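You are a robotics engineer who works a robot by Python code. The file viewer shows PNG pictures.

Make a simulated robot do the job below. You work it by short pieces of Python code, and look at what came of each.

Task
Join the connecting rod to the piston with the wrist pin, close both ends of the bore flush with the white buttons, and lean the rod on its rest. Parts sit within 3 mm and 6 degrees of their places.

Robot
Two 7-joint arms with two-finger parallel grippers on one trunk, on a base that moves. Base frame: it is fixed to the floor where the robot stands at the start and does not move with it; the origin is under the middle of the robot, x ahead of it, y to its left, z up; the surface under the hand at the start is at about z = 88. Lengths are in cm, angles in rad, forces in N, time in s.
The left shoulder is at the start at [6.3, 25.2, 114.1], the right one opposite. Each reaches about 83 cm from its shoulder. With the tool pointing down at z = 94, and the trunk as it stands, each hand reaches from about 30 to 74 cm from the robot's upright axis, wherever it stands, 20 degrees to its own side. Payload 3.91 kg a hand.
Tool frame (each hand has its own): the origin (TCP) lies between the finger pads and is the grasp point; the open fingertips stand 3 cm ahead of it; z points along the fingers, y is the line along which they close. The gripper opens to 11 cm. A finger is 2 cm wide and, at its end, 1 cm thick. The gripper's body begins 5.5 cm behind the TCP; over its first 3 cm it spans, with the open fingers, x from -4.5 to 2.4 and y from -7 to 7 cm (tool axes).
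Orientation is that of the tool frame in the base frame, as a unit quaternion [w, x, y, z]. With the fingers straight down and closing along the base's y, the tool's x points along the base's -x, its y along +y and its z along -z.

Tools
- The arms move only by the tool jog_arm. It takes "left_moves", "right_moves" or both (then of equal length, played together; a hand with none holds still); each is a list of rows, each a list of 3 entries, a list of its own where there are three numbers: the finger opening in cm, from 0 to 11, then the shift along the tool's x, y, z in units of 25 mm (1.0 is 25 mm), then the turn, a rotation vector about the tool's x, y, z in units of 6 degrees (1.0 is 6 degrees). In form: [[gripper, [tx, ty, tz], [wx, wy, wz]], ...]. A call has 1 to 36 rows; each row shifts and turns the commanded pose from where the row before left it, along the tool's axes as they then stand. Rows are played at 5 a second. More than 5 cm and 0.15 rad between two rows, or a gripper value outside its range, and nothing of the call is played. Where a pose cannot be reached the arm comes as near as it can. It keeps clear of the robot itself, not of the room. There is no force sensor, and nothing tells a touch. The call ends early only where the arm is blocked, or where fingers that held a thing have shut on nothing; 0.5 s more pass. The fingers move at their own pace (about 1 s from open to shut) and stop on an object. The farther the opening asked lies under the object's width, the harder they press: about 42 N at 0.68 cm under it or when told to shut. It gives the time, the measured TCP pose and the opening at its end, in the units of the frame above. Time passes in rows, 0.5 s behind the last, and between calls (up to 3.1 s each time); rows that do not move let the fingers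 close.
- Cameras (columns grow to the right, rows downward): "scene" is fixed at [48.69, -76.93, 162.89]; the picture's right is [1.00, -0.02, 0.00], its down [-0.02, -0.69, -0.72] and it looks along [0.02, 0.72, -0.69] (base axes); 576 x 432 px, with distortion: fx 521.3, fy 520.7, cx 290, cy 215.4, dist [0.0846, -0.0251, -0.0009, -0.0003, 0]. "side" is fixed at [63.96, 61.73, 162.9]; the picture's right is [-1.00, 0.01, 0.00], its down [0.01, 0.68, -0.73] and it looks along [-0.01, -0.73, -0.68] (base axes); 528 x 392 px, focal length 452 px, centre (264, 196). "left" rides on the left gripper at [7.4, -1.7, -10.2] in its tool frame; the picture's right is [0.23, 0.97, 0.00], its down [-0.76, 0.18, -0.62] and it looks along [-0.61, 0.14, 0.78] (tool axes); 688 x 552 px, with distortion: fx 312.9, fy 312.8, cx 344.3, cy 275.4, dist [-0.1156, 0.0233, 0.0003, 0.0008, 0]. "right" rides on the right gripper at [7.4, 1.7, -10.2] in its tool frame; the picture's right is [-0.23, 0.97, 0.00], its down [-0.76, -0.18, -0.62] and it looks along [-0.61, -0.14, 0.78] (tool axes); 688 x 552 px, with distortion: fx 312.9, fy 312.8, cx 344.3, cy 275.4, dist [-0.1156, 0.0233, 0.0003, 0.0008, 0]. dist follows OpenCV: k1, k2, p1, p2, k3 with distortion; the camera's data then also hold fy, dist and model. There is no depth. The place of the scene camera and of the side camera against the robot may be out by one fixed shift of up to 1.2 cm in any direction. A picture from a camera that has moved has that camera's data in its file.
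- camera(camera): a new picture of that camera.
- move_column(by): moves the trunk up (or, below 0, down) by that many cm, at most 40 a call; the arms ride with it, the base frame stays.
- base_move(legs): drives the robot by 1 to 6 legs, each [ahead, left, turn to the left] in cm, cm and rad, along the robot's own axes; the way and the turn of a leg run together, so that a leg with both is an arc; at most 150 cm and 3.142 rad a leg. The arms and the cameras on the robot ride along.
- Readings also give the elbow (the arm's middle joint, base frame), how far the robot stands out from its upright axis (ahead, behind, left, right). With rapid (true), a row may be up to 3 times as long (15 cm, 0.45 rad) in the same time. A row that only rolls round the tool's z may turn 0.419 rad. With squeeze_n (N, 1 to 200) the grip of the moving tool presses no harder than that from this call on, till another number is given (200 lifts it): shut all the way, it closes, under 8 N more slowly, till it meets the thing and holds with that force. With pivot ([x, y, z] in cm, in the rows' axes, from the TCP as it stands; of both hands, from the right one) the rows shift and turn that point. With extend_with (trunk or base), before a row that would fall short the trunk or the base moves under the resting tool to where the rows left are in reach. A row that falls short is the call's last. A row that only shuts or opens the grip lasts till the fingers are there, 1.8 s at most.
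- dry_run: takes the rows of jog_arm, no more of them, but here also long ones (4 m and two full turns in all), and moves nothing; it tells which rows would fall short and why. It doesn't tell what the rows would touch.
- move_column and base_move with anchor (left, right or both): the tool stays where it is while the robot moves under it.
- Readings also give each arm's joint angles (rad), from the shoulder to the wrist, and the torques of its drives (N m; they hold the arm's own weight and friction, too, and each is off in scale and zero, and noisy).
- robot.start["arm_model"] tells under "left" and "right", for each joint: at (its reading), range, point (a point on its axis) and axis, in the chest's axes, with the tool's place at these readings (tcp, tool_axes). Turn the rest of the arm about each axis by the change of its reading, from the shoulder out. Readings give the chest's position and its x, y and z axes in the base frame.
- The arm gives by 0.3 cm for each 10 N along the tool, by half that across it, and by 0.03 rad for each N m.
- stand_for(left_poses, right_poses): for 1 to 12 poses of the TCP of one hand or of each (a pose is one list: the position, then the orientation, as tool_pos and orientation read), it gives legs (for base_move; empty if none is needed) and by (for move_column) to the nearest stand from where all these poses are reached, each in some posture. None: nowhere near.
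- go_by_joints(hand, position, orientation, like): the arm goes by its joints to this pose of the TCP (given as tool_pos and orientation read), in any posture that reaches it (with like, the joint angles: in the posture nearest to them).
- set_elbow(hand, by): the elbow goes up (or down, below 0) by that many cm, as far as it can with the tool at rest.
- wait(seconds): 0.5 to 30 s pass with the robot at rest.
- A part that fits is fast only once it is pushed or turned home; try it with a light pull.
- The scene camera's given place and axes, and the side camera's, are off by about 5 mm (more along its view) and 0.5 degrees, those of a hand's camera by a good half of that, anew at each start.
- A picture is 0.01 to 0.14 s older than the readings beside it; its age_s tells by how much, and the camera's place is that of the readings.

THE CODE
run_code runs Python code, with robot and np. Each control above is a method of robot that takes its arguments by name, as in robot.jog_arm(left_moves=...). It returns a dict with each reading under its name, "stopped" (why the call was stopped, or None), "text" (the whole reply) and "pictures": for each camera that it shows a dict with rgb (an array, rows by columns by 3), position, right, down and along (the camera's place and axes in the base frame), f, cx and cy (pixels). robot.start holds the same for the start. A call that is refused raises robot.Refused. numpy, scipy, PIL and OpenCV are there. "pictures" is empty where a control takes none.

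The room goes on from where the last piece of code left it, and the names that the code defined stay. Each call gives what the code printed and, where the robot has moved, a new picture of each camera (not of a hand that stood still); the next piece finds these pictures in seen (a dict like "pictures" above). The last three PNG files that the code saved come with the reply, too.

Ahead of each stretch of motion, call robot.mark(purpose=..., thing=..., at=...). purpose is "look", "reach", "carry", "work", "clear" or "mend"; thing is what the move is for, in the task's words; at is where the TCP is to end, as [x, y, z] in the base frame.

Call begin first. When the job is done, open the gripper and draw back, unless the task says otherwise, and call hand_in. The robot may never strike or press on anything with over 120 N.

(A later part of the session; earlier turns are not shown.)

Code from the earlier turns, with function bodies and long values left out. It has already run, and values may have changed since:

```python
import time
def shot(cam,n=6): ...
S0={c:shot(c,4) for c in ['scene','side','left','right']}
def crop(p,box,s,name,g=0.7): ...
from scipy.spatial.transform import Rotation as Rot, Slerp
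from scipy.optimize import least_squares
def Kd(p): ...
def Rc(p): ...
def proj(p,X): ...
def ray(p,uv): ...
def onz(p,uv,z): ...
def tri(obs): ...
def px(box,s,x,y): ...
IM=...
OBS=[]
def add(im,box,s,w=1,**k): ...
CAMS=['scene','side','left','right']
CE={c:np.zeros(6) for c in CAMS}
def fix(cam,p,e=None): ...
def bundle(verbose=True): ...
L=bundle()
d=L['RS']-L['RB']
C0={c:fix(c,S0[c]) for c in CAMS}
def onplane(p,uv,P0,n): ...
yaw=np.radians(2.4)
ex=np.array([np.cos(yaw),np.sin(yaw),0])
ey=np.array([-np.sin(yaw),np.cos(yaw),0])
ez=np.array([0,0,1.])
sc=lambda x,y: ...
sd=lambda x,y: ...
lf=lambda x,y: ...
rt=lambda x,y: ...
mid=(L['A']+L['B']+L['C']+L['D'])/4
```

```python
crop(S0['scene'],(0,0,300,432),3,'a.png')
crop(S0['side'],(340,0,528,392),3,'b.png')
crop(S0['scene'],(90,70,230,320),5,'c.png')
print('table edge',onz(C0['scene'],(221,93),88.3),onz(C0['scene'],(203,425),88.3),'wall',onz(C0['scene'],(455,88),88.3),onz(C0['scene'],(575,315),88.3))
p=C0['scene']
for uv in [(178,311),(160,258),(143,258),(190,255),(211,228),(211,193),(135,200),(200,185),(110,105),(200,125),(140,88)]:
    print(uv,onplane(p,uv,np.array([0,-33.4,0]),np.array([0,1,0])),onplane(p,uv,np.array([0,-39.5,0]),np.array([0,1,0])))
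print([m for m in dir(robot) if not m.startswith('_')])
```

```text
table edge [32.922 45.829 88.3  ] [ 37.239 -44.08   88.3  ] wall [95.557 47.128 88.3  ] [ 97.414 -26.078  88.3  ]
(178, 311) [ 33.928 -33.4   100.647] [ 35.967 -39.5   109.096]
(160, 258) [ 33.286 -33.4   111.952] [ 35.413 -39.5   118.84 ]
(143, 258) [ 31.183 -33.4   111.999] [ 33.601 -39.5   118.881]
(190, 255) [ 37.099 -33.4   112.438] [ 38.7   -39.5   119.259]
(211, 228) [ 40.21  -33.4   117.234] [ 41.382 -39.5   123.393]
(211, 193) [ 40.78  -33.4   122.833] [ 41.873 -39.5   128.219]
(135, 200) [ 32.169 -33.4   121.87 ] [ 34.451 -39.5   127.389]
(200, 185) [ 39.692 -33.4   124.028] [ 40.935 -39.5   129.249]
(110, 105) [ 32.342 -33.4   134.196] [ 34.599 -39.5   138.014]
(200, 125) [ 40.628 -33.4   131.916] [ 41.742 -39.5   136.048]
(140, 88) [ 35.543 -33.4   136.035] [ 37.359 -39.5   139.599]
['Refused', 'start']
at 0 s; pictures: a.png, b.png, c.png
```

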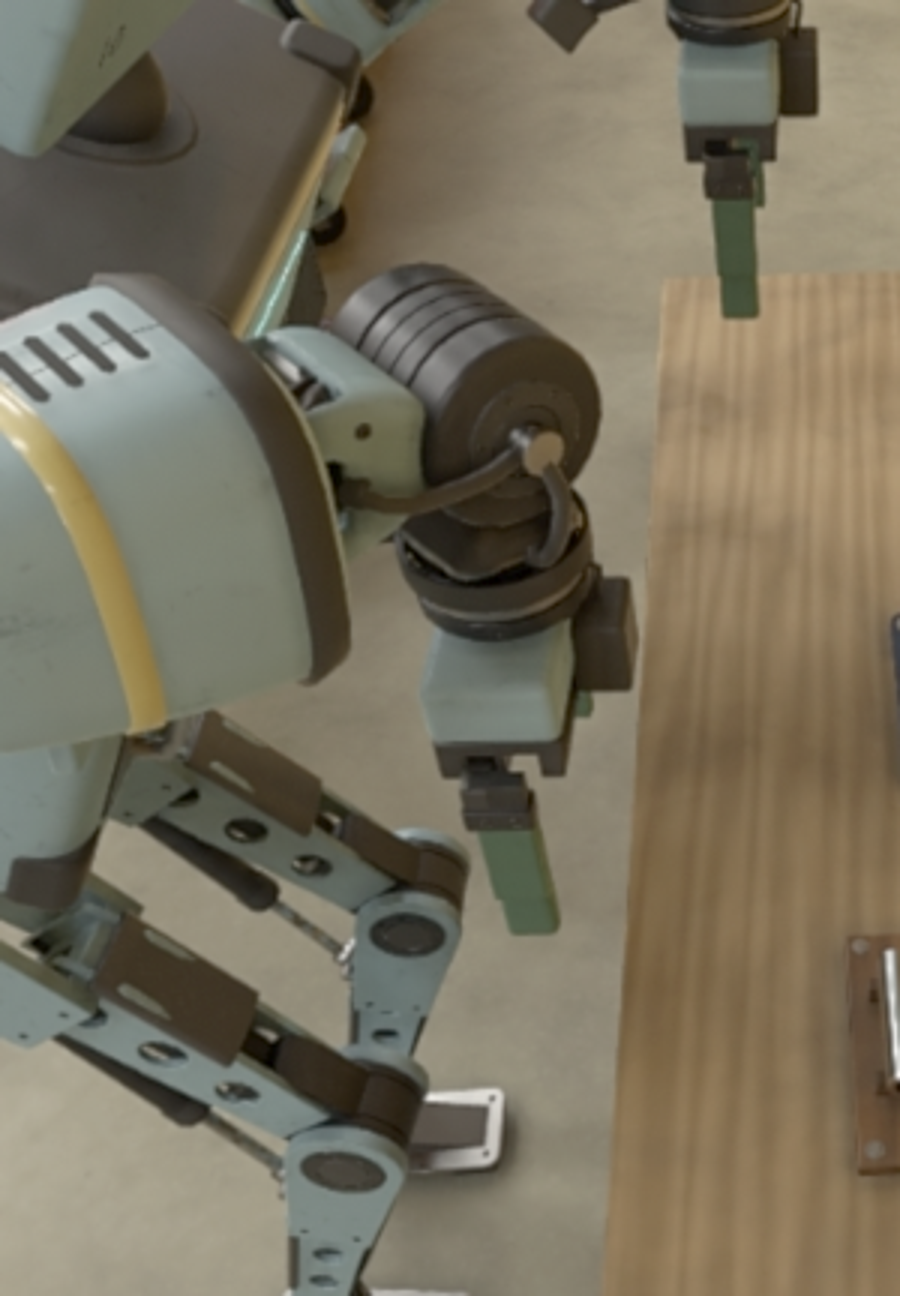

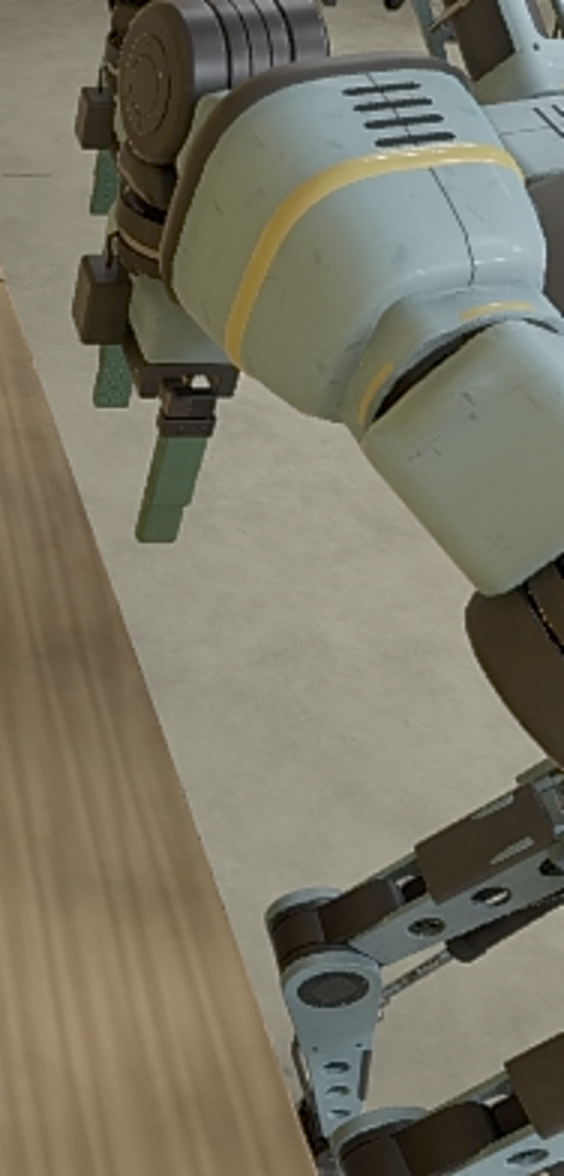

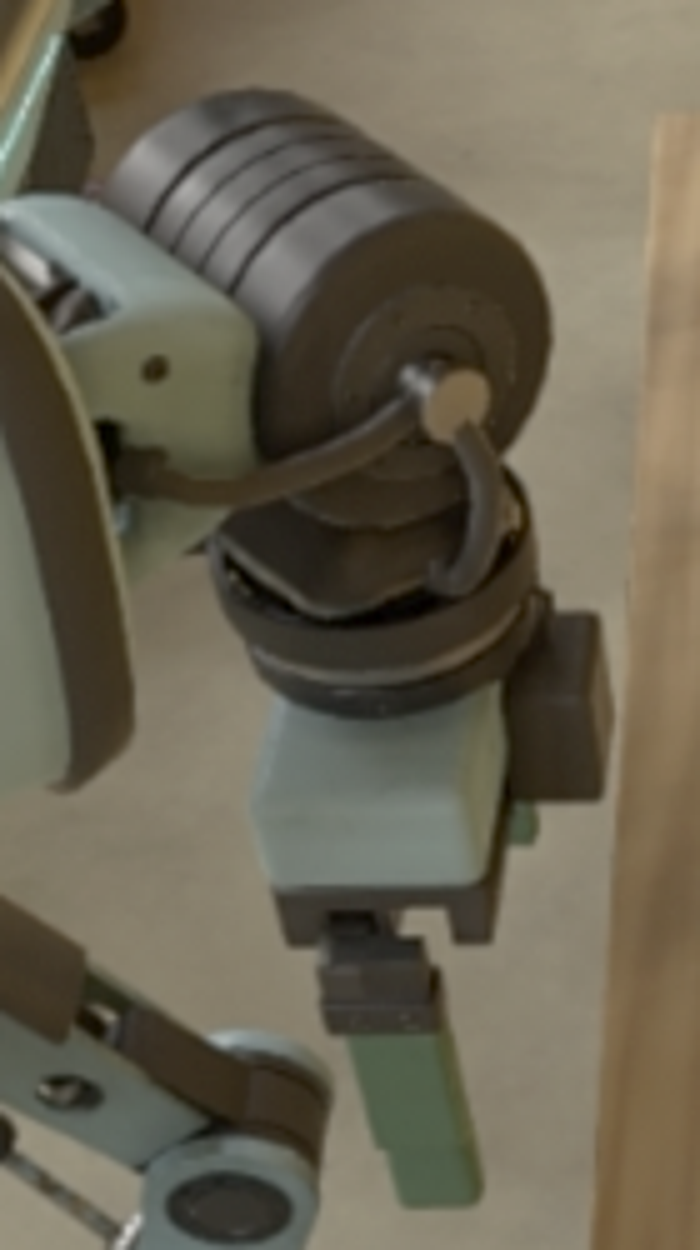

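```python
AM=robot.start['arm_model']
ST=dict(robot.start)
def q2R(q): return Rot.from_quat([q[1],q[2],q[3],q[0]]).as_matrix()
def R2q(R): q=Rot.from_matrix(R).as_quat(); return [q[3],q[0],q[1],q[2]]
def rv(ax,deg): return Rot.from_rotvec(np.array(ax,float)/np.linalg.norm(ax)*np.radians(deg)).as_matrix()
def rod(ax,a):
    K=np.array([[0,-ax[2],ax[1]],[ax[2],0,-ax[0]],[-ax[1],ax[0],0]]); return np.eye(3)+np.sin(a)*K+(1-np.cos(a))*K@K
def chest(st=None):
    st=st or ST; return np.array(st['chest position'],float),np.array(st['chest axes'],float).T
def fk(h,q,ch=None):
    m=AM[h]; cp,cR=ch or chest(); R=cR.copy(); t=cp.copy(); pts=[];axs=[]
    for i in range(7):
        p=np.array(m['point'][i]); a=np.array(m['axis'][i]); a=a/np.linalg.norm(a)
        pts.append(R@p+t); axs.append(R@a)
        Ri=rod(a,q[i]-m['at'][i]); t=t+R@(p-Ri@p); R=R@Ri
    return R@np.array(m['tcp'])+t, R@np.array(m['tool_axes']).T, np.array(pts),np.array(axs)
def ik(h,p,R,q0,ch=None,it=100):
    q=np.array(q0,float); rg=np.array(AM[h]['range'])
    for k in range(it):
        t,Rt,pts,axs=fk(h,q,ch)
        e=np.r_[(p-t)/30,Rot.from_matrix(R@Rt.T).as_rotvec()]
        if np.linalg.norm(e)<1e-4: break
        J=np.r_[np.cross(axs,t-pts).T/30,axs.T]
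        for _ in range(2):
            dq=J.T@np.linalg.solve(J@J.T+1e-3*np.eye(6),e)
            lim=((q<=rg[:,0]+.031)&(dq<0))|((q>=rg[:,1]-.031)&(dq>0))
            if not lim.any(): break
            J[:,lim]=0
        q=np.clip(q+dq*min(1,.3/np.abs(dq).max()),rg[:,0]+.03,rg[:,1]-.03)
    return q,np.linalg.norm(e)
for h in ['left','right']: print(fk(h,ST[h+'_joint angles'])[0],fk(h,ST[h+'_joint angles'])[2])
def frame(z,x):
    z=np.array(z,float);z/=np.linalg.norm(z);x=np.array(x,float);x=x-z*(x@z);x/=np.linalg.norm(x);return np.c_[x,np.cross(z,x),z]
def pose(p,R): return [float(v) for v in list(p)+R2q(R)]
r=robot.dry_run(left_moves=[[11,[-4,0,0],[0,0,0]]]); print(r)
PC=np.array([58.9,-6.06,93.3])
for b in [0,20,35,45]:
  for s in [1,-1]:
    z=np.array([0,np.sin(np.radians(b)),-np.cos(np.radians(b))]); Rg=frame(z,[0,s,0]); pg=np.array([79.85,7.46,89.5])-1.5*z
    Rh=rv([1,0,0],-90)@Rg; ph=PC+[0,0,14.4]-1.5*Rh[:,2]
    print(b,s,robot.stand_for(left_poses=[pose(pg,Rg),pose(ph,Rh)])['text'])
```

```text
[ 43.193   2.073 118.72 ] [[  6.271  18.11  114.06 ]
 [  6.271  25.11  114.06 ]
 [ 14.448  27.724 119.161]
 [ 34.157  30.933 131.525]
 [ 38.714  22.234 134.55 ]
 [ 43.178   2.074 137.721]
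 [ 43.183   2.076 132.225]]
[ 35.909 -33.476 112.279] [[  6.271 -18.29  114.06 ]
 [  6.271 -25.29  114.06 ]
 [  7.067 -33.71  119.36 ]
 [ 11.736 -52.622 132.483]
 [ 20.683 -47.629 133.278]
 [ 35.907 -33.461 131.276]
 [ 35.91  -33.462 125.78 ]]
{'stopped': None, 'text': 'every row is in reach', 'every row is in reach': '', 'pictures': {}}
0 1 legs: [[15.0, -15.0, 0.0], [0.0, 0.0, -0.262]]
by: -10.0
0 -1 legs: [[15.0, -15.0, 0.0], [0.0, 0.0, -0.262]]
by: -10.0
20 1 legs: [[15.0, -15.0, 0.0], [0.0, 0.0, -0.262]]
by: -10.0
20 -1 legs: [[15.0, -15.0, 0.0], [0.0, 0.0, -0.262]]
by: -10.0
35 1 legs: [[15.0, -15.0, 0.0], [0.0, 0.0, -0.262]]
by: -10.0
35 -1 legs: [[15.0, -15.0, 0.0], [0.0, 0.0, -0.262]]
by: -10.0
45 1 legs: [[15.0, -15.0, 0.0], [0.0, 0.0, -0.524]]
by: 0.0
45 -1 legs: [[15.0, -15.0, 0.0], [0.0, 0.0, -0.524]]
by: 0.0
at 0 s; pictures: scene, side
```

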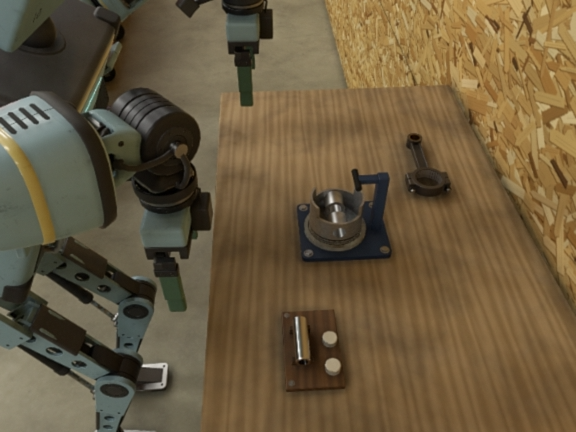

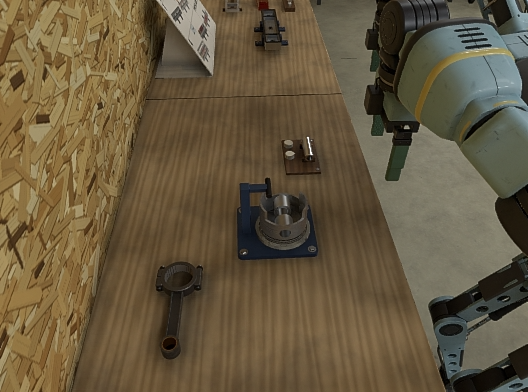

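```python
print('knee L',tri([(C0['scene'],px((0,0),3,407,935)),(C0['side'],px((340,0),3,328,990))]))
print('foot',onz(C0['scene'],px((0,0),3,503,1130),3))
print('floor things',[onz(C0['right'],uv,z).round(0) for uv,z in [((287,120),5),((553,53),5),((85,195),5),((275,105),0),((578,20),0),((625,35),0),((688,10),0)]])
print('chest edge',[onplane(C0['scene'],px((0,0),3,x,y),np.array([0,yy,0]),np.array([0,1,0])) for x,y,yy in [(372,100,10),(345,225,-5),(325,300,-10)]])
def chest_at(bx,by,hd):
    Rz=rv([0,0,1],hd); cp,cR=chest(robot.start); return Rz@cp+[bx,by,0],Rz@cR
rng=np.random.default_rng(0)
def sols(h,p,R,ch,n=30):
    rg=np.array(AM[h]['range']); out=[]
    for i in range(n):
        q,e=ik(h,p,R,rng.uniform(rg[:,0]+.3,rg[:,1]-.3),ch,40)
        if e<1e-3: out.append((np.minimum(q-rg[:,0],rg[:,1]-q).min(),q))
    return sorted(out,key=lambda a:-a[0])
sd_=lambda a:np.sin(np.radians(a)); cd_=lambda a:np.cos(np.radians(a))
def keyposes(b=40,a=45,a2=50,phi=45):
    K={}
    z=np.array([0,sd_(b),-cd_(b)]); Rg=frame(z,[0,-1,0]); K['Lg']=('left',np.array([79.85,7.46,89.5])-2*z,Rg)
    Rh=rv([1,0,0],-90)@Rg; K['Lh']=('left',PC+[0,0,14.4]-2*Rh[:,2],Rh)
    R=frame(ey*cd_(a)-ez*sd_(a),-ey); K['Rp']=('right',np.array([51.6,-35,91])-2*R[:,2],R); K['Ri']=('right',PC-5.5*ey-3*R[:,2],R)
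    Rb=rv(ex,-90)@R; K['Rb']=('right',L['U2']-3*Rb[:,2],Rb)
    R=frame(ex*sd_(a2)*sd_(phi)-ey*cd_(a2)-ez*sd_(a2)*cd_(phi),ey); K['Rf']=('right',PC+7*ey-3*R[:,2],R)
    return K
t=time.time()
for base in [(15,-6,0),(18,-6,0),(20,-3,0),(18,0,-10),(20,5,-15),(15,-8,-10)]:
    ch=chest_at(*base); print(base)
    for k,(h,p,R) in keyposes().items():
        s=sols(h,p,R,ch,20)
        print('  ',k,len(s),(round(s[0][0],2),s[0][1].round(2),fk(h,s[0][1],ch)[2][3].round(0)) if s else '')
print(time.time()-t)
```

```text
knee L (array([13.447, -0.696, 55.227]), [array([3.4, 0.9]), array([ 3.3, -0.4])])
foot [10.469 11.267  3.   ]
floor things [array([ 47., -57.,   5.]), array([44., 34.,  5.]), array([  51., -153.,    5.]), array([ 41., -61.,   0.]), array([36., 44.,  0.]), array([44., 61.,  0.]), array([41., 79.,  0.])]
chest edge [array([ 21.997,  10.   , 121.183]), array([ 23.772,  -5.   , 121.69 ]), array([ 23.594, -10.   , 120.468])]
(15, -6, 0)
   Lg 6 (np.float64(0.09), array([ 1.88, -0.31, -1.5 ,  0.19, -2.32,  1.79, -1.1 ]), array([ 52.,   6., 110.]))
   Lh 11 (np.float64(0.19), array([ 2.09,  0.71, -1.42,  2.01,  1.95, -0.88,  2.81]), array([ 48.,  39., 116.]))
   Rp 14 (np.float64(0.41), array([ 0.46,  1.16, -0.  ,  2.1 , -1.23,  1.4 ,  2.04]), array([ 24., -62., 101.]))
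   Ri 13 (np.float64(0.49), array([ 1.27,  0.65, -0.77,  2.02,  1.53, -1.36, -0.53]), array([ 43., -50.,  96.]))
   Rb 5 (np.float64(0.28), array([ 2.39,  0.36, -2.24,  2.05,  1.61, -1.73, -0.05]), array([ 52., -41., 124.]))
   Rf 0 
(18, -6, 0)
   Lg 5 (np.float64(0.15), array([ 2.  , -0.07, -1.87,  0.77,  1.29, -1.86,  2.38]), array([ 57.,  14., 112.]))
   Lh 14 (np.float64(0.39), array([ 1.54,  0.49, -0.74,  2.12, -1.56,  1.4 , -0.13]), array([ 52.,  33., 102.]))
   Rp 16 (np.float64(0.32), array([-0.51,  1.53,  0.7 ,  2.2 , -0.98,  1.03,  1.85]), array([ 26., -65., 112.]))
   Ri 10 (np.float64(0.35), array([ 1.07,  0.52, -0.55,  2.14, -1.74,  1.56,  2.65]), array([ 43., -46.,  91.]))
   Rb 2 (np.float64(0.3), array([ 2.42,  0.35, -2.26,  2.15,  1.64, -1.71,  0.04]), array([ 55., -41., 124.]))
   Rf 0 
(20, -3, 0)
   Lg 5 (np.float64(0.17), array([ 2.05, -0.12, -1.99,  0.82,  1.46, -1.83,  2.47]), array([ 59.,  15., 114.]))
   Lh 7 (np.float64(0.35), array([ 1.79,  0.57, -1.05,  2.16, -1.51,  1.13, -0.03]), array([ 55.,  38., 108.]))
   Rp 16 (np.float64(0.32), array([-0.63,  1.4 ,  0.87,  2.19,  2.14, -1.16, -1.35]), array([ 24., -61., 111.]))
   Ri 14 (np.float64(0.29), array([ 1.09,  0.72, -0.61,  2.22, -1.62,  1.42,  2.64]), array([ 44., -49.,  94.]))
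   Rb 0 
   Rf 0 
(18, 0, -10)
   Lg 9 (np.float64(0.26), array([ 2.16,  0.01, -2.21,  0.93,  1.69, -1.75,  2.57]), array([ 61.,  16., 116.]))
   Lh 13 (np.float64(0.3), array([ 1.51,  0.52, -0.71,  2.22, -1.7 ,  1.42,  0.06]), array([ 58.,  33., 101.]))
   Rp 18 (np.float64(0.57), array([ 1.98,  1.37, -1.77,  1.94, -0.87,  1.15,  1.67]), array([ 24., -59., 113.]))
   Ri 14 (np.float64(0.54), array([ 2.11,  0.77, -1.82,  1.97, -1.  ,  0.77,  2.24]), array([ 42., -51., 115.]))
   Rb 4 (np.float64(0.05), array([ 2.19,  0.46, -2.01,  2.07,  1.37, -1.95, -0.19]), array([ 48., -43., 118.]))
   Rf 0 
(20, 5, -15)
   Lg 0 
   Lh 11 (np.float64(0.24), array([ 1.38,  0.3 , -0.58,  2.27, -1.9 ,  1.66,  0.16]), array([61., 28., 97.]))
   Rp 16 (np.float64(0.7), array([ 1.91,  1.31, -1.67,  1.81, -0.85,  1.28,  1.57]), array([ 22., -54., 112.]))
   Ri 14 (np.float64(0.57), array([ 1.41,  0.69, -0.93,  1.95, -1.39,  1.36,  2.35]), array([ 37., -46., 100.]))
   Rb 10 (np.float64(0.09), array([ 2.21,  0.51, -2.03,  2.1 , -1.86,  1.92,  2.84]), array([ 45., -42., 118.]))
   Rf 0 
(15, -8, -10)
   Lg 10 (np.float64(0.24), array([ 2.11,  0.22, -2.06,  1.  ,  1.47, -1.77,  2.48]), array([ 59.,  15., 115.]))
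   Lh 14 (np.float64(0.32), array([ 1.31,  0.56, -0.37,  2.2 , -1.58,  1.62, -0.14]), array([52., 28., 97.]))
   Rp 15 (np.float64(0.51), array([ 1.  ,  0.94, -0.5 ,  2.  , -1.34,  1.49,  2.12]), array([ 25., -62.,  97.]))
   Ri 4 (np.float64(0.68), array([ 1.93,  0.54, -1.6 ,  1.83,  1.92, -0.85, -0.68]), array([ 44., -53., 111.]))
   Rb 3 (np.float64(0.18), array([ 2.27,  0.15, -2.08,  1.85,  1.56, -1.83, -0.17]), array([ 49., -42., 121.]))
   Rf 0 
5.596455812454224
at 0 s; pictures: none, as the robot has not moved
```

```python
t=time.time()
for base in [(22,0,0),(22,6,0),(22,12,0),(18,0,10),(22,-5,10),(15,10,0),(18,-10,20),(25,5,0)]:
    ch=chest_at(*base); print(base)
    for a2,phi in [(45,45),(55,30),(55,50),(55,70),(45,70),(62,50)]:
        h,p,R=keyposes(a2=a2,phi=phi)['Rf']
        s=sols(h,p,R,ch,20)
        print('  ',a2,phi,len(s),(round(s[0][0],2),s[0][1].round(2),fk(h,s[0][1],ch)[2][3].round(0)) if s else '')
    for k in ['Lg','Lh','Rp','Ri']:
        h,p,R=keyposes(b=35)[k]
        s=sols(h,p,R,ch,20)
        print('  ',k,len(s),(round(s[0][0],2),s[0][1].round(2),fk(h,s[0][1],ch)[2][3].round(0)) if s else '')
print(time.time()-t)
```

```text
(22, 0, 0)
   45 45 0 
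code9:30: RuntimeWarning: divide by zero encountered in scalar divide
  q=np.clip(q+dq*min(1,.3/np.abs(dq).max()),rg[:,0]+.03,rg[:,1]-.03)
   55 30 3 (np.float64(0.07), array([ 2.27, -0.27, -1.87,  1.82,  1.56, -1.94, -2.56]), array([ 59., -14., 121.]))
   55 50 0 
   55 70 5 (np.float64(0.03), array([ 0.42, -0.37, -1.16,  1.87,  1.54,  1.79, -0.79]), array([ 28., -11.,  84.]))
   45 70 0 
   62 50 5 (np.float64(0.05), array([ 2.31, -0.34, -1.96,  2.  ,  1.36, -1.96, -2.24]), array([ 58., -12., 121.]))
   Lg 4 (np.float64(0.07), array([ 1.96, -0.08, -1.71,  0.92, -1.88,  1.94, -0.6 ]), array([ 61.,  19., 111.]))
   Lh 9 (np.float64(0.3), array([ 1.52,  0.37, -0.83,  2.21, -1.73,  1.31,  0.04]), array([ 57.,  35., 100.]))
   Rp 18 (np.float64(0.34), array([-0.14,  1.08,  0.62,  2.17, -1.17,  1.55,  1.87]), array([ 22., -55., 101.]))
   Ri 12 (np.float64(0.22), array([ 0.84,  0.51, -0.23,  2.29, -1.69,  1.77,  2.59]), array([ 42., -41.,  88.]))
(22, 6, 0)
   45 45 2 (np.float64(0.06), array([ 2.4 , -0.34, -2.08,  1.94,  1.63, -1.92, -2.26]), array([ 57.,  -6., 124.]))
   55 30 1 (np.float64(0.05), array([ 2.77, -0.35, -2.16,  2.03,  1.85, -1.36, -2.57]), array([ 52.,  -6., 133.]))
   55 50 14 (np.float64(0.08), array([ 2.46, -0.32, -2.07,  2.1 ,  1.51, -1.84, -2.14]), array([ 57.,  -6., 125.]))
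   55 70 8 (np.float64(0.09), array([ 0.54, -0.17, -1.19,  2.08,  1.66,  1.92, -0.86]), array([ 32., -11.,  82.]))
   45 70 6 (np.float64(0.04), array([ 0.34, -0.36, -1.03,  1.94,  1.4 ,  1.75, -0.82]), array([26., -5., 84.]))
   62 50 12 (np.float64(0.05), array([ 0.48, -0.33, -1.04,  2.2 ,  1.82,  1.96, -1.22]), array([30., -6., 83.]))
   Lg 6 (np.float64(0.07), array([ 1.93, -0.33, -1.69,  0.56, -1.94,  1.92, -0.72]), array([ 59.,  17., 111.]))
   Lh 9 (np.float64(0.41), array([ 1.6 ,  0.23, -0.95,  2.1 , -1.82,  1.25,  0.1 ]), array([ 59.,  36., 102.]))
   Rp 15 (np.float64(0.51), array([ 2.03,  1.84, -1.83,  2.  , -0.87,  1.31,  1.5 ]), array([ 22., -52., 113.]))
   Ri 12 (np.float64(0.26), array([-0.28,  2.16,  0.36,  2.26, -0.47,  0.51,  1.69]), array([ 43., -46., 126.]))
(22, 12, 0)
   45 45 12 (np.float64(0.04), array([ 0.45, -0.36, -0.91,  2.14,  1.59,  1.96, -1.36]), array([30.,  1., 84.]))
   55 30 5 (np.float64(0.1), array([ 2.3 ,  0.05, -1.94,  2.22, -1.65,  1.91,  0.67]), array([ 61., -12., 122.]))
   55 50 15 (np.float64(0.1), array([ 0.42, -0.28, -0.95,  2.29,  1.73,  1.91, -1.31]), array([29., -2., 83.]))
   55 70 6 (np.float64(0.17), array([ 0.16, -0.23, -0.95,  2.27, -1.6 , -1.47,  2.22]), array([21., -3., 83.]))
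   45 70 9 (np.float64(0.08), array([ 0.5 , -0.12, -1.08,  2.13,  1.57,  1.93, -0.9 ]), array([31., -7., 81.]))
   62 50 14 (np.float64(0.13), array([ 0.37, -0.28, -0.93,  2.38, -1.31, -1.84,  1.8 ]), array([27., -2., 83.]))
   Lg 0 
   Lh 10 (np.float64(0.49), array([ 1.67,  0.09, -1.05,  1.97, -1.89,  1.19,  0.14]), array([ 60.,  37., 104.]))
   Rp 15 (np.float64(0.7), array([ 1.29,  1.84, -1.26,  1.8 , -0.66,  1.31,  1.2 ]), array([ 24., -46., 119.]))
   Ri 13 (np.float64(0.33), array([-0.17,  1.92,  0.3 ,  2.19,  2.49, -0.75, -1.4 ]), array([ 38., -44., 122.]))
(18, 0, 10)
   45 45 3 (np.float64(0.07), array([ 2.37, -0.29, -2.12,  1.78, -1.48,  1.93,  0.82]), array([ 56.,  -7., 123.]))
   55 30 2 (np.float64(0.04), array([ 2.24, -0.05, -1.89,  1.88, -1.6 ,  1.97,  0.61]), array([ 60., -14., 120.]))
   55 50 6 (np.float64(0.1), array([ 2.38, -0.24, -2.08,  1.95,  1.51, -1.91, -2.21]), array([ 57.,  -8., 123.]))
   55 70 12 (np.float64(0.11), array([ 0.56, -0.29, -1.02,  1.93, -1.54, -1.89,  2.33]), array([ 31., -11.,  83.]))
   45 70 8 (np.float64(0.04), array([ 0.59, -0.36, -0.96,  1.78, -1.65, -1.97,  2.36]), array([32., -9., 84.]))
   62 50 2 (np.float64(0.05), array([ 2.31, -0.14, -2.02,  2.05, -1.78,  1.96,  0.94]), array([ 58., -11., 122.]))
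   Lg 0 
   Lh 7 (np.float64(0.61), array([ 1.66,  0.21, -0.98,  1.9 , -1.59,  1.21, -0.21]), array([ 50.,  36., 103.]))
   Rp 18 (np.float64(0.37), array([ 2.28,  2.04, -2.  ,  2.14, -0.99,  1.31,  1.69]), array([ 22., -56., 110.]))
   Ri 17 (np.float64(0.22), array([ 1.41,  1.32, -1.07,  2.3 , -1.31,  0.92,  2.49]), array([ 43., -53., 109.]))
(22, -5, 10)
   45 45 0 
   55 30 4 (np.float64(0.11), array([ 2.38, -0.29, -1.97,  1.76, -1.4 ,  1.81,  0.65]), array([ 60., -12., 124.]))
   55 50 0 
   55 70 0 
   45 70 0 
   62 50 5 (np.float64(0.05), array([ 2.37, -0.35, -2.  ,  1.92,  1.5 , -1.91, -2.16]), array([ 59., -10., 123.]))
   Lg 6 (np.float64(0.13), array([ 1.93, -0.25, -1.68,  0.73,  1.14, -1.88,  2.34]), array([ 57.,  15., 111.]))
   Lh 9 (np.float64(0.4), array([ 1.68,  0.42, -0.99,  2.11, -1.5 ,  1.15, -0.16]), array([ 51.,  37., 105.]))
   Rp 16 (np.float64(0.15), array([-0.48,  0.88,  0.93,  2.36, -1.19,  1.48,  1.93]), array([ 23., -58., 101.]))
   Ri 15 (np.float64(0.07), array([ 0.78,  0.78, -0.3 ,  2.44, -1.7 ,  1.47,  2.77]), array([ 47., -49.,  92.]))
(15, 10, 0)
   45 45 3 (np.float64(0.08), array([ 2.35, -0.14, -2.13,  1.92,  1.43, -1.93, -2.44]), array([ 53.,  -8., 123.]))
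   55 30 1 (np.float64(0.03), array([ 2.2 ,  0.1 , -1.87,  1.98, -1.82,  1.97,  0.4 ]), array([ 54., -16., 119.]))
   55 50 12 (np.float64(0.22), array([ 2.44, -0.12, -2.17,  2.08, -1.82,  1.79,  0.82]), array([ 52.,  -9., 126.]))
   55 70 13 (np.float64(0.25), array([ 0.57, -0.15, -0.95,  2.09, -1.34, -1.75,  2.25]), array([27., -8., 82.]))
   45 70 11 (np.float64(0.13), array([ 0.55, -0.27, -0.89,  1.94, -1.52, -1.75,  2.28]), array([26., -4., 83.]))
   62 50 5 (np.float64(0.28), array([ 2.46, -0.06, -2.17,  2.18,  1.22, -1.73, -2.3 ]), array([ 52., -11., 126.]))
   Lg 0 
   Lh 13 (np.float64(0.66), array([ 2.3 ,  0.28, -1.71,  1.78, -1.16,  0.51, -0.2 ]), array([ 53.,  41., 123.]))
   Rp 16 (np.float64(0.67), array([ 1.05,  1.64, -0.89,  1.69, -0.73,  1.34,  1.36]), array([ 23., -49., 115.]))
   Ri 17 (np.float64(0.55), array([ 1.23,  1.1 , -0.74,  1.96, -1.22,  1.29,  2.19]), array([ 35., -44., 104.]))
(18, -10, 20)
   45 45 5 (np.float64(0.03), array([ 2.33, -0.36, -2.14,  1.51,  1.75, -1.98, -2.38]), array([ 55.,  -8., 121.]))
   55 30 10 (np.float64(0.19), array([ 2.4 , -0.21, -2.06,  1.64, -1.36,  1.78,  0.59]), array([ 58., -12., 124.]))
   55 50 5 (np.float64(0.04), array([ 2.32, -0.29, -2.07,  1.69, -1.56,  1.96,  0.89]), array([ 57., -10., 122.]))
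   55 70 0 
   45 70 0 
   62 50 2 (np.float64(0.08), array([ 2.33, -0.24, -2.04,  1.81, -1.65,  1.93,  0.92]), array([ 58., -11., 122.]))
   Lg 0 
   Lh 5 (np.float64(0.7), array([ 1.86,  0.36, -1.2 ,  1.81, -1.18,  1.06, -0.55]), array([ 42.,  35., 110.]))
   Rp 16 (np.float64(0.08), array([ 2.7 ,  0.33,  2.16,  2.43, -1.97, -1.26,  2.74]), array([ 61., -35., 132.]))
   Ri 12 (np.float64(0.09), array([-0.18,  2.34,  0.21,  2.43, -2.7 , -0.06, -2.06]), array([ 56., -48., 131.]))
(25, 5, 0)
   45 45 0 
   55 30 4 (np.float64(0.08), array([ 2.65, -0.32, -2.05,  2.06,  1.81, -1.53, -2.46]), array([ 57.,  -7., 131.]))
   55 50 7 (np.float64(0.04), array([ 2.4 , -0.36, -2.01,  2.11, -1.6 ,  1.93,  1.07]), array([ 60.,  -6., 124.]))
   55 70 4 (np.float64(0.04), array([ 0.5 , -0.18, -1.27,  2.08, -1.55, -1.97,  2.28]), array([ 33., -11.,  82.]))
   45 70 7 (np.float64(0.09), array([ 0.38, -0.31, -1.15,  1.94,  1.4 ,  1.9 , -0.83]), array([30., -7., 83.]))
   62 50 14 (np.float64(0.09), array([ 2.39, -0.31, -1.99,  2.21,  1.44, -1.91, -2.05]), array([ 61.,  -8., 124.]))
   Lg 3 (np.float64(0.07), array([ 1.98, -0.19, -1.76,  0.91,  1.35, -1.94,  2.64]), array([ 63.,  21., 112.]))
   Lh 8 (np.float64(0.3), array([ 1.69,  0.31, -1.05,  2.22, -1.82,  1.16,  0.23]), array([ 62.,  38., 104.]))
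   Rp 17 (np.float64(0.41), array([-0.56,  1.11,  0.95,  2.1 , -1.05,  1.52,  1.65]), array([ 21., -51., 106.]))
   Ri 15 (np.float64(0.14), array([ 0.84,  1.06, -0.39,  2.37, -1.41,  1.3 ,  2.48]), array([ 40., -49.,  99.]))
12.566729307174683
at 0 s; pictures: none, as the robot has not moved
```

```python
import warnings; warnings.filterwarnings('ignore')
def keyposes(b=32,a=35,ap=48):
    K={}
    z=np.array([0,sd_(b),-cd_(b)]); Rg=frame(z,[0,-1,0]); K['Lg']=('left',np.array([79.85,7.46,89.5])-2.5*z,Rg)
    Rh=rv([1,0,0],-90)@Rg; K['Lup']=('left',PC+[0,0,22]-2.5*Rh[:,2],Rh); K['Lh']=('left',PC+[0,0,14.4]-2.5*Rh[:,2],Rh)
    T=rv(ey,-39); K['Lpark']=('left',PC+T@(K['Lh'][1]-PC),T@Rh)
    R=frame(-ey*cd_(a)-ez*sd_(a),ey); 
    d=rv(ez,LY)@np.array([1,0,0]); Rb=frame(d*sd_(a)-ez*cd_(a),ez); K['Lb']=('left',L['U2']-3*Rb[:,2],Rb)
    K['Lf']=('left',PC+6*ey-3*R[:,2],R)
    K['Lpark2']=K['Lpark']
    T=rv(ey,11); K['Llean']=('left',PC+T@(K['Lh'][1]-PC),T@Rh)
    R=frame(ey*cd_(ap)-ez*sd_(ap),-ey); K['Rp']=('right',np.array([51.6,-35,91])-3*R[:,2],R); K['Ri']=('right',PC-5.5*ey-3*R[:,2],R)
    d=rv(ez,RY)@np.array([1,0,0]); Rb=frame(d*sd_(a)-ez*cd_(a),ez); K['Rb']=('right',L['U1']-3*Rb[:,2],Rb)
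    R=frame(ey*cd_(a)-ez*sd_(a),-ey); K['Rn']=('right',PC-5.5*ey-3*R[:,2],R)
    return K
def follow(h,q,p1,R1,ch,n=25):
    rg=np.array(AM[h]['range']); p0,R0,_,_=fk(h,q,ch); w=Rot.from_matrix(R1@R0.T).as_rotvec(); worst=0
    for s in np.linspace(0,1,n)[1:]:
        m=(q-rg.mean(1))/(rg[:,1]-rg[:,0])*2
        q,e=ik(h,p0+s*(p1-p0),Rot.from_rotvec(w*s).as_matrix()@R0,q-0.1*m**9,ch,30); worst=max(worst,e)
    return q,worst
LY=-20;RY=-45
for base in [(13,-20,-8),(15,-25,0),(10,-12,-15),(8,-15,-25)]:
    ch=chest_at(*base); print(base)
    Q={h:np.array(ST[h+'_joint angles']) for h in ['left','right']}
    for k,(h,p,R) in keyposes().items():
        Q[h],e=follow(h,Q[h],p,R,ch); rg=np.array(AM[h]['range']); pts=fk(h,Q[h],ch)[2]
        print('  %-6s'%k,round(e,3),np.minimum(Q[h]-rg[:,0],rg[:,1]-Q[h]).min().round(2),Q[h].round(2),pts[3].round(0),pts[5].round(0))
K=keyposes()
print(robot.stand_for(left_poses=[pose(p,R) for h,p,R in K.values() if h=='left'],right_poses=[pose(p,R) for h,p,R in K.values() if h=='right'])['text'])
```

```text
(13, -20, -8)
  Lg     0.0 0.42 [ 2.19  0.45 -2.14  1.08 -1.62  1.58 -0.84] [ 55.  12. 117.] [ 80.  -4. 108.]
  Lup    0.0 0.49 [ 2.31  1.3  -1.49  2.02 -0.69  1.06 -0.76] [ 38.  33. 118.] [ 59.  12. 127.]
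  Lh     0.0 0.43 [ 2.15  1.34 -1.54  2.09 -0.75  0.93 -0.89] [ 37.  34. 115.] [ 59.  12. 119.]
  Lpark  0.149 0.03 [ 1.08  1.7  -0.69  2.48 -0.87  0.43 -1.5 ] [ 28.  37. 117.] [ 47.  13. 114.]
  Lb     0.15 0.04 [ 1.34  0.07 -1.19  2.06 -2.78  1.97  1.18] [49. -0. 94.] [ 44. -27. 108.]
  Lf     0.0 0.48 [ 0.59  0.84  0.11  2.04 -1.37  1.51  2.26] [32. 28. 93.] [ 58.  18. 106.]
  Lpark2 0.47 0.03 [ 0.35  2.34 -0.3   2.48  0.99  0.5   2.97] [ 32.  28. 136.] [ 47.  13. 114.]
  Llean  0.475 0.09 [-0.46  1.97  0.91  1.9   2.77 -0.95  2.05] [ 40.  32. 122.] [ 64.  12. 118.]
  Rp     0.0 0.29 [-0.84  2.27  1.02  2.09  2.21 -0.65 -1.  ] [ 35. -73. 119.] [ 52. -50. 107.]
  Ri     0.618 0.03 [-1.12  2.54  1.4   2.02  1.73 -0.57 -0.41] [ 42. -66. 113.] [ 54. -38. 108.]
  Rb     0.547 0.03 [-1.12  2.54  1.43  2.28  1.   -1.75 -0.86] [ 42. -66. 113.] [ 46. -36. 110.]
  Rn     0.56 0.03 [-1.12  2.54  1.36  1.98  2.06 -0.44 -0.73] [ 42. -66. 113.] [ 55. -39. 107.]
(15, -25, 0)
  Lg     0.0 0.44 [ 2.17  0.35 -2.13  1.   -1.64  1.55 -0.94] [ 53.   9. 117.] [ 80.  -4. 108.]
  Lup    0.0 0.59 [ 2.26  1.21 -1.45  1.93 -0.63  1.15 -0.88] [ 35.  30. 118.] [ 59.  12. 127.]
  Lh     0.0 0.52 [ 2.1   1.25 -1.5   1.99 -0.68  1.03 -1.01] [ 35.  31. 115.] [ 59.  12. 119.]
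  Lpark  0.067 0.03 [ 1.75  1.64 -1.31  2.48 -0.89  0.55 -1.53] [ 22.  34. 115.] [ 45.  13. 114.]
  Lb     0.17 0.04 [ 1.28  0.05 -1.19  2.14 -2.8   1.97  1.08] [46. -1. 92.] [ 44. -27. 108.]
  Lf     0.0 0.41 [ 0.75  0.81 -0.03  1.93 -1.34  1.59  2.17] [31. 24. 93.] [ 58.  18. 106.]
  Lpark2 0.464 0.03 [ 2.4   1.64 -1.94  2.48  2.19 -0.59  1.67] [ 22.  34. 113.] [ 45.  13. 114.]
  Llean  0.0 0.23 [ 2.27  1.13 -1.74  1.8   2.63 -1.12  2.12] [ 38.  29. 117.] [ 64.  12. 118.]
  Rp     0.0 0.21 [-0.71  2.21  0.85  2.3   1.97 -0.46 -0.66] [ 42. -76. 121.] [ 52. -50. 107.]
  Ri     0.554 0.03 [-1.12  2.54  1.7   2.03  1.45 -0.82 -0.15] [ 50. -67. 114.] [ 58. -37. 118.]
  Rb     0.384 0.03 [-1.12  2.54  1.5   2.4   1.13 -1.98 -0.65] [ 50. -67. 113.] [ 47. -36. 112.]
  Rn     0.538 0.03 [-1.12  2.54  1.35  2.02  1.81 -0.38 -0.43] [ 50. -67. 113.] [ 58. -38. 107.]
(10, -12, -15)
  Lg     0.0 0.4 [ 2.17  0.41 -2.15  0.97 -1.56  1.61 -0.8 ] [ 56.  13. 117.] [ 80.  -4. 108.]
  Lup    0.0 0.47 [ 2.31  1.25 -1.49  2.05 -0.82  0.94 -0.58] [ 43.  37. 118.] [ 59.  12. 127.]
  Lh     0.0 0.4 [ 2.15  1.3  -1.54  2.11 -0.89  0.81 -0.7 ] [ 42.  38. 116.] [ 59.  12. 119.]
  Lpark  0.185 0.03 [ 0.98  1.37 -0.45  2.48 -1.58  0.65 -0.76] [ 37.  40. 108.] [ 49.  12. 114.]
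  Lb     0.066 0.1 [ 1.44  0.01 -1.19  1.83 -2.76  1.89  1.24] [49.  1. 96.] [ 44. -27. 108.]
  Lf     0.0 0.41 [ 0.6   0.76  0.1   2.1  -1.52  1.47  2.41] [35. 31. 91.] [ 58.  18. 106.]
  Lpark2 0.185 0.03 [ 1.92  1.47 -1.45  2.48  1.6  -0.47  2.37] [ 37.  41. 114.] [ 49.  12. 114.]
  Llean  0.0 0.51 [ 1.98  1.21 -1.38  1.93  2.35 -0.96  2.46] [ 44.  36. 114.] [ 64.  12. 118.]
  Rp     0.0 0.22 [-0.92  2.34  1.11  1.79  2.39 -0.89 -1.32] [ 28. -66. 117.] [ 52. -50. 107.]
  Ri     0.625 0.03 [-1.12  2.54  1.45  1.91  1.91 -0.68 -0.71] [ 33. -62. 113.] [ 51. -37. 110.]
  Rb     0.527 0.03 [-1.12  2.54  1.43  2.15  0.93 -1.65 -1.09] [ 33. -62. 113.] [ 45. -33. 109.]
  Rn     0.541 0.03 [-1.12  2.54  1.37  1.87  2.3  -0.57 -1.05] [ 33. -62. 113.] [ 52. -38. 107.]
(8, -15, -25)
  Lg     0.0 0.39 [ 2.23  0.77 -2.16  1.17 -1.65  1.61 -0.77] [ 56.  14. 117.] [ 80.  -4. 108.]
  Lup    0.0 0.43 [ 2.47  1.58 -1.59  2.08 -0.8   1.08 -0.63] [ 41.  34. 115.] [ 59.  12. 127.]
  Lh     0.0 0.36 [ 2.28  1.64 -1.64  2.15 -0.83  0.93 -0.79] [ 39.  35. 114.] [ 59.  12. 119.]
  Lpark  0.202 0.03 [ 1.01  2.1  -0.85  2.48  0.17  0.3  -2.5 ] [ 31.  35. 128.] [ 49.  14. 114.]
  Lb     0.192 0.03 [-1.12  2.54  1.41  2.19  0.85 -1.43 -1.41] [ 58.   8. 113.] [ 47. -21. 109.]
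  Lf     0.0 0.33 [-0.83  1.34  1.07  2.11  2.27 -0.83 -1.18] [ 34.  37. 111.] [ 58.  18. 106.]
  Lpark2 0.202 0.03 [ 0.04  0.96  0.76  2.48  1.76 -1.09  2.08] [32. 33. 97.] [ 49.  14. 114.]
  Llean  0.0 0.34 [ 0.19  1.63  0.37  1.97  2.52 -0.99  2.29] [ 42.  34. 116.] [ 64.  12. 118.]
  Rp     0.133 0.03 [-1.12  2.54  1.4   1.69  2.22 -0.97 -1.21] [ 22. -68. 113.] [ 48. -52. 108.]
  Ri     0.944 0.03 [-1.12  2.54  1.41  2.    1.9  -0.53 -0.8 ] [ 22. -68. 113.] [ 42. -45. 108.]
  Rb     0.725 0.03 [-1.12  2.54  1.45  2.2   0.83 -1.5  -1.2 ] [ 22. -68. 113.] [ 37. -41. 110.]
  Rn     0.745 0.03 [-1.12  2.54  1.39  1.97  2.3  -0.52 -1.09] [ 22. -68. 113.] [ 43. -45. 108.]
legs: [[15.0, -30.0, 0.0]]
by: 0.0
at 0 s; pictures: scene, side
```

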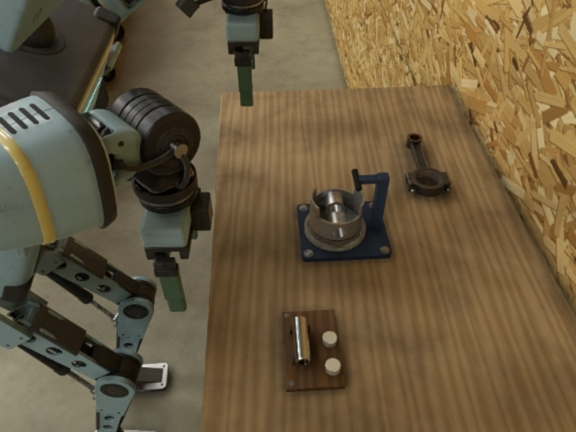

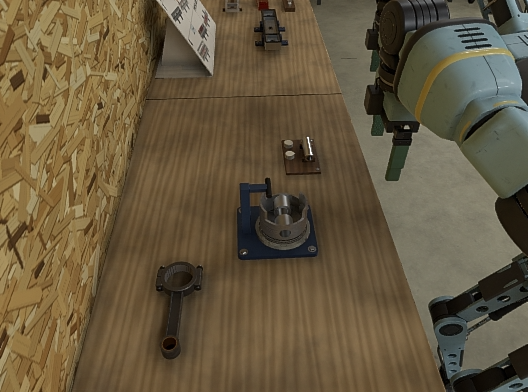

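```python
def swivel(pts):
    S,E,W=pts[1],pts[3],pts[5]; u=(W-S)/np.linalg.norm(W-S); up=ez-u*(u@ez); up/=np.linalg.norm(up); lf_=np.cross(up,u)
    return np.degrees(np.arctan2((E-S)@lf_,(E-S)@up))   # 0 up, +90 to the left
def segd(a,b,P_):
    P_=np.atleast_2d(P_); t=np.clip((P_-a)@(b-a)/((b-a)@(b-a)),0,1); return np.linalg.norm(P_-(a+t[:,None]*(b-a)),axis=1).min()
def rodpts(ang):
    T=rv(ey,ang); return np.array([PC+T@(ex*x+ez*z) for x,z in [(0,18),(4.3,16),(-4.3,16),(4.3,13),(-4.3,13),(0,8)]])
def clear(pts,ang=-39):
    S,E,W=pts[1],pts[3],pts[5]; O=np.r_[rodpts(ang),[PC+[-5,0,4.3],PC+[-3.8,-2.8,4.3]]]; u=(W-E)/np.linalg.norm(W-E)
    return min(segd(S,E,O)-6.5,segd(E+10*u,W-11*u,O)-8,segd(W-u,W,O)-6.5)
def ranges(h,p,R,ch,n=60,ang=-39):
    s=sols(h,p,R,ch,n); d={}
    for m,q in s:
        pts=fk(h,q,ch)[2]; k=int(round(swivel(pts)/20)*20)
        if k not in d: d[k]=(k,float(round(m,2)),int(clear(pts,ang)))
    return [d[k] for k in sorted(d)]
for base in [(15,-30,0),(12,-27,-5)]:
    ch=chest_at(*base); print(base)
    for LY in [0,-30,-60,-90]:
        print(' Lb',LY,ranges(*keyposes()['Lb'],ch))
    for RY in [0,-45,-90,45,90]:
        print(' Rb',RY,ranges(*keyposes()['Rb'],ch))
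    for k in ['Lg','Lh','Lpark','Lf','Rp','Ri','Rn']:
        print(' ',k,ranges(*keyposes()[k],ch))
```

```text
(15, -30, 0)
 Lb 0 [(60, 0.33, 6), (80, 0.33, 0), (100, 0.18, -2)]
 Lb -30 [(20, 0.03, 11), (80, 0.21, -2), (100, 0.21, -5), (120, 0.21, -7), (140, 0.1, -2), (160, 0.03, 1)]
 Lb -60 [(40, 0.22, 2), (80, 0.26, -4), (100, 0.26, -5), (120, 0.26, -6), (140, 0.26, -6), (160, 0.04, 1), (180, 0.03, 1)]
 Lb -90 [(40, 0.11, 1), (60, 0.31, 0), (100, 0.44, -6), (120, 0.44, -4), (140, 0.44, -4), (160, 0.07, -2)]
 Rb 0 [(-120, 0.03, 23), (-100, 0.15, 23), (-80, 0.15, 23), (-60, 0.15, 23), (-40, 0.15, 23), (-20, 0.05, 23), (160, 0.03, 23)]
 Rb -45 [(-80, 0.08, 14), (-60, 0.25, 14)]
 Rb -90 [(-80, 0.04, 11), (-60, 0.23, 11), (-20, 0.08, 11)]
 Rb 45 [(-160, 0.1, 32), (-140, 0.1, 32), (-120, 0.1, 32), (-100, 0.1, 32), (-80, 0.1, 32), (-60, 0.1, 32)]
 Rb 90 [(-160, 0.06, 34), (-140, 0.33, 34), (-120, 0.37, 34), (-100, 0.37, 34), (-80, 0.37, 34), (-60, 0.21, 34), (-40, 0.03, 34)]
  Lg [(-180, 0.13, -5), (-160, 0.21, -3), (-140, 0.17, -3), (-120, 0.03, 0), (-60, 0.03, 4), (-40, 0.06, 4), (40, 0.03, 6), (80, 0.34, 5), (100, 0.22, 4), (120, 0.12, 4), (180, 0.08, -3)]
  Lh [(-40, 0.13, 12), (20, 0.03, 15), (40, 0.09, 15), (60, 0.55, 15), (80, 0.59, 15), (100, 0.59, 15), (120, 0.59, 15), (140, 0.35, 13), (160, 0.03, 10)]
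  Lpark [(-40, 0.04, 9), (20, 0.04, 13), (40, 0.04, 13), (60, 0.04, 13), (80, 0.04, 13), (100, 0.04, 13), (120, 0.04, 13), (140, 0.04, 13), (160, 0.04, 10), (180, 0.04, 10)]
  Lf [(-60, 0.09, 3), (-40, 0.18, 5), (20, 0.07, 16), (40, 0.07, 17), (60, 0.65, 18), (80, 0.69, 18), (100, 0.69, 18), (120, 0.63, 18), (140, 0.28, 16), (160, 0.08, 15)]
  Rp [(-160, 0.23, 35), (-120, 0.23, 35), (-100, 0.23, 35), (-80, 0.23, 35), (-60, 0.23, 35), (-40, 0.03, 35)]
  Ri [(-180, 0.05, 14), (-160, 0.24, 14), (-140, 0.4, 14), (-120, 0.49, 14), (-80, 0.51, 14), (-60, 0.39, 14), (-40, 0.34, 14), (-20, 0.1, 14)]
  Rn [(-180, 0.09, 16), (-160, 0.3, 16), (-140, 0.5, 16), (-120, 0.55, 16), (-100, 0.13, 16), (-60, 0.39, 16), (-40, 0.23, 16), (-20, 0.09, 16), (180, 0.03, 16)]
(12, -27, -5)
 Lb 0 [(20, 0.03, 15), (60, 0.42, 2), (80, 0.42, 1), (100, 0.18, -2)]
 Lb -30 [(60, 0.29, 0), (80, 0.29, -3), (100, 0.29, -6), (120, 0.29, -5), (140, 0.18, -5)]
 Lb -60 [(100, 0.33, -5), (120, 0.33, -6), (140, 0.33, -5), (160, 0.23, -3), (180, 0.04, 1)]
 Lb -90 [(40, 0.11, 1), (60, 0.47, -2), (80, 0.51, -4), (100, 0.51, -6), (120, 0.51, -4), (140, 0.42, -5), (160, 0.25, -4)]
 Rb 0 [(-120, 0.15, 23), (-100, 0.25, 23), (-60, 0.25, 23), (-40, 0.25, 23), (-20, 0.06, 23), (160, 0.05, 23)]
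 Rb -45 [(-80, 0.26, 14), (-60, 0.38, 14), (-40, 0.37, 14)]
 Rb -90 [(-80, 0.05, 11), (-60, 0.32, 11), (-20, 0.03, 11)]
 Rb 45 [(-140, 0.25, 32), (-120, 0.25, 32), (-100, 0.25, 32), (-80, 0.25, 32), (-60, 0.04, 32), (-40, 0.14, 32)]
 Rb 90 [(-160, 0.14, 34), (-140, 0.39, 34), (-120, 0.55, 34), (-100, 0.38, 34), (-80, 0.49, 34), (-60, 0.35, 34), (-40, 0.07, 34)]
  Lg [(-180, 0.12, -3), (-160, 0.24, -5), (-140, 0.22, -4), (-120, 0.1, -1), (-100, 0.04, 0), (-40, 0.03, 3), (40, 0.03, 6), (60, 0.43, 6), (80, 0.39, 5), (100, 0.24, 5), (120, 0.12, 4), (140, 0.03, 2), (180, 0.07, -1)]
  Lh [(-40, 0.14, 12), (-20, 0.04, 13), (20, 0.03, 15), (40, 0.13, 15), (60, 0.56, 15), (80, 0.59, 15), (100, 0.59, 15), (120, 0.59, 15), (140, 0.45, 14), (160, 0.17, 12)]
  Lpark []
  Lf [(-60, 0.03, 2), (-40, 0.23, 6), (-20, 0.05, 10), (20, 0.18, 17), (40, 0.29, 18), (60, 0.05, 18), (80, 0.67, 18), (100, 0.67, 18), (120, 0.6, 18), (140, 0.41, 18), (160, 0.12, 15)]
  Rp [(-160, 0.17, 35), (-140, 0.41, 35), (-120, 0.41, 35), (-100, 0.41, 35), (-80, 0.41, 35), (-60, 0.41, 35), (-40, 0.03, 35)]
  Ri [(-180, 0.03, 14), (-160, 0.15, 14), (-140, 0.31, 14), (-120, 0.45, 14), (-100, 0.24, 14), (-80, 0.45, 14), (-60, 0.38, 14), (-40, 0.32, 14), (-20, 0.1, 14)]
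  Rn [(-180, 0.16, 16), (-160, 0.29, 16), (-140, 0.42, 16), (-120, 0.52, 16), (-100, 0.41, 16), (-80, 0.56, 16), (-60, 0.46, 16), (-40, 0.07, 16), (-20, 0.09, 16), (180, 0.04, 16)]
at 0 s; pictures: none, as the robot has not moved
```

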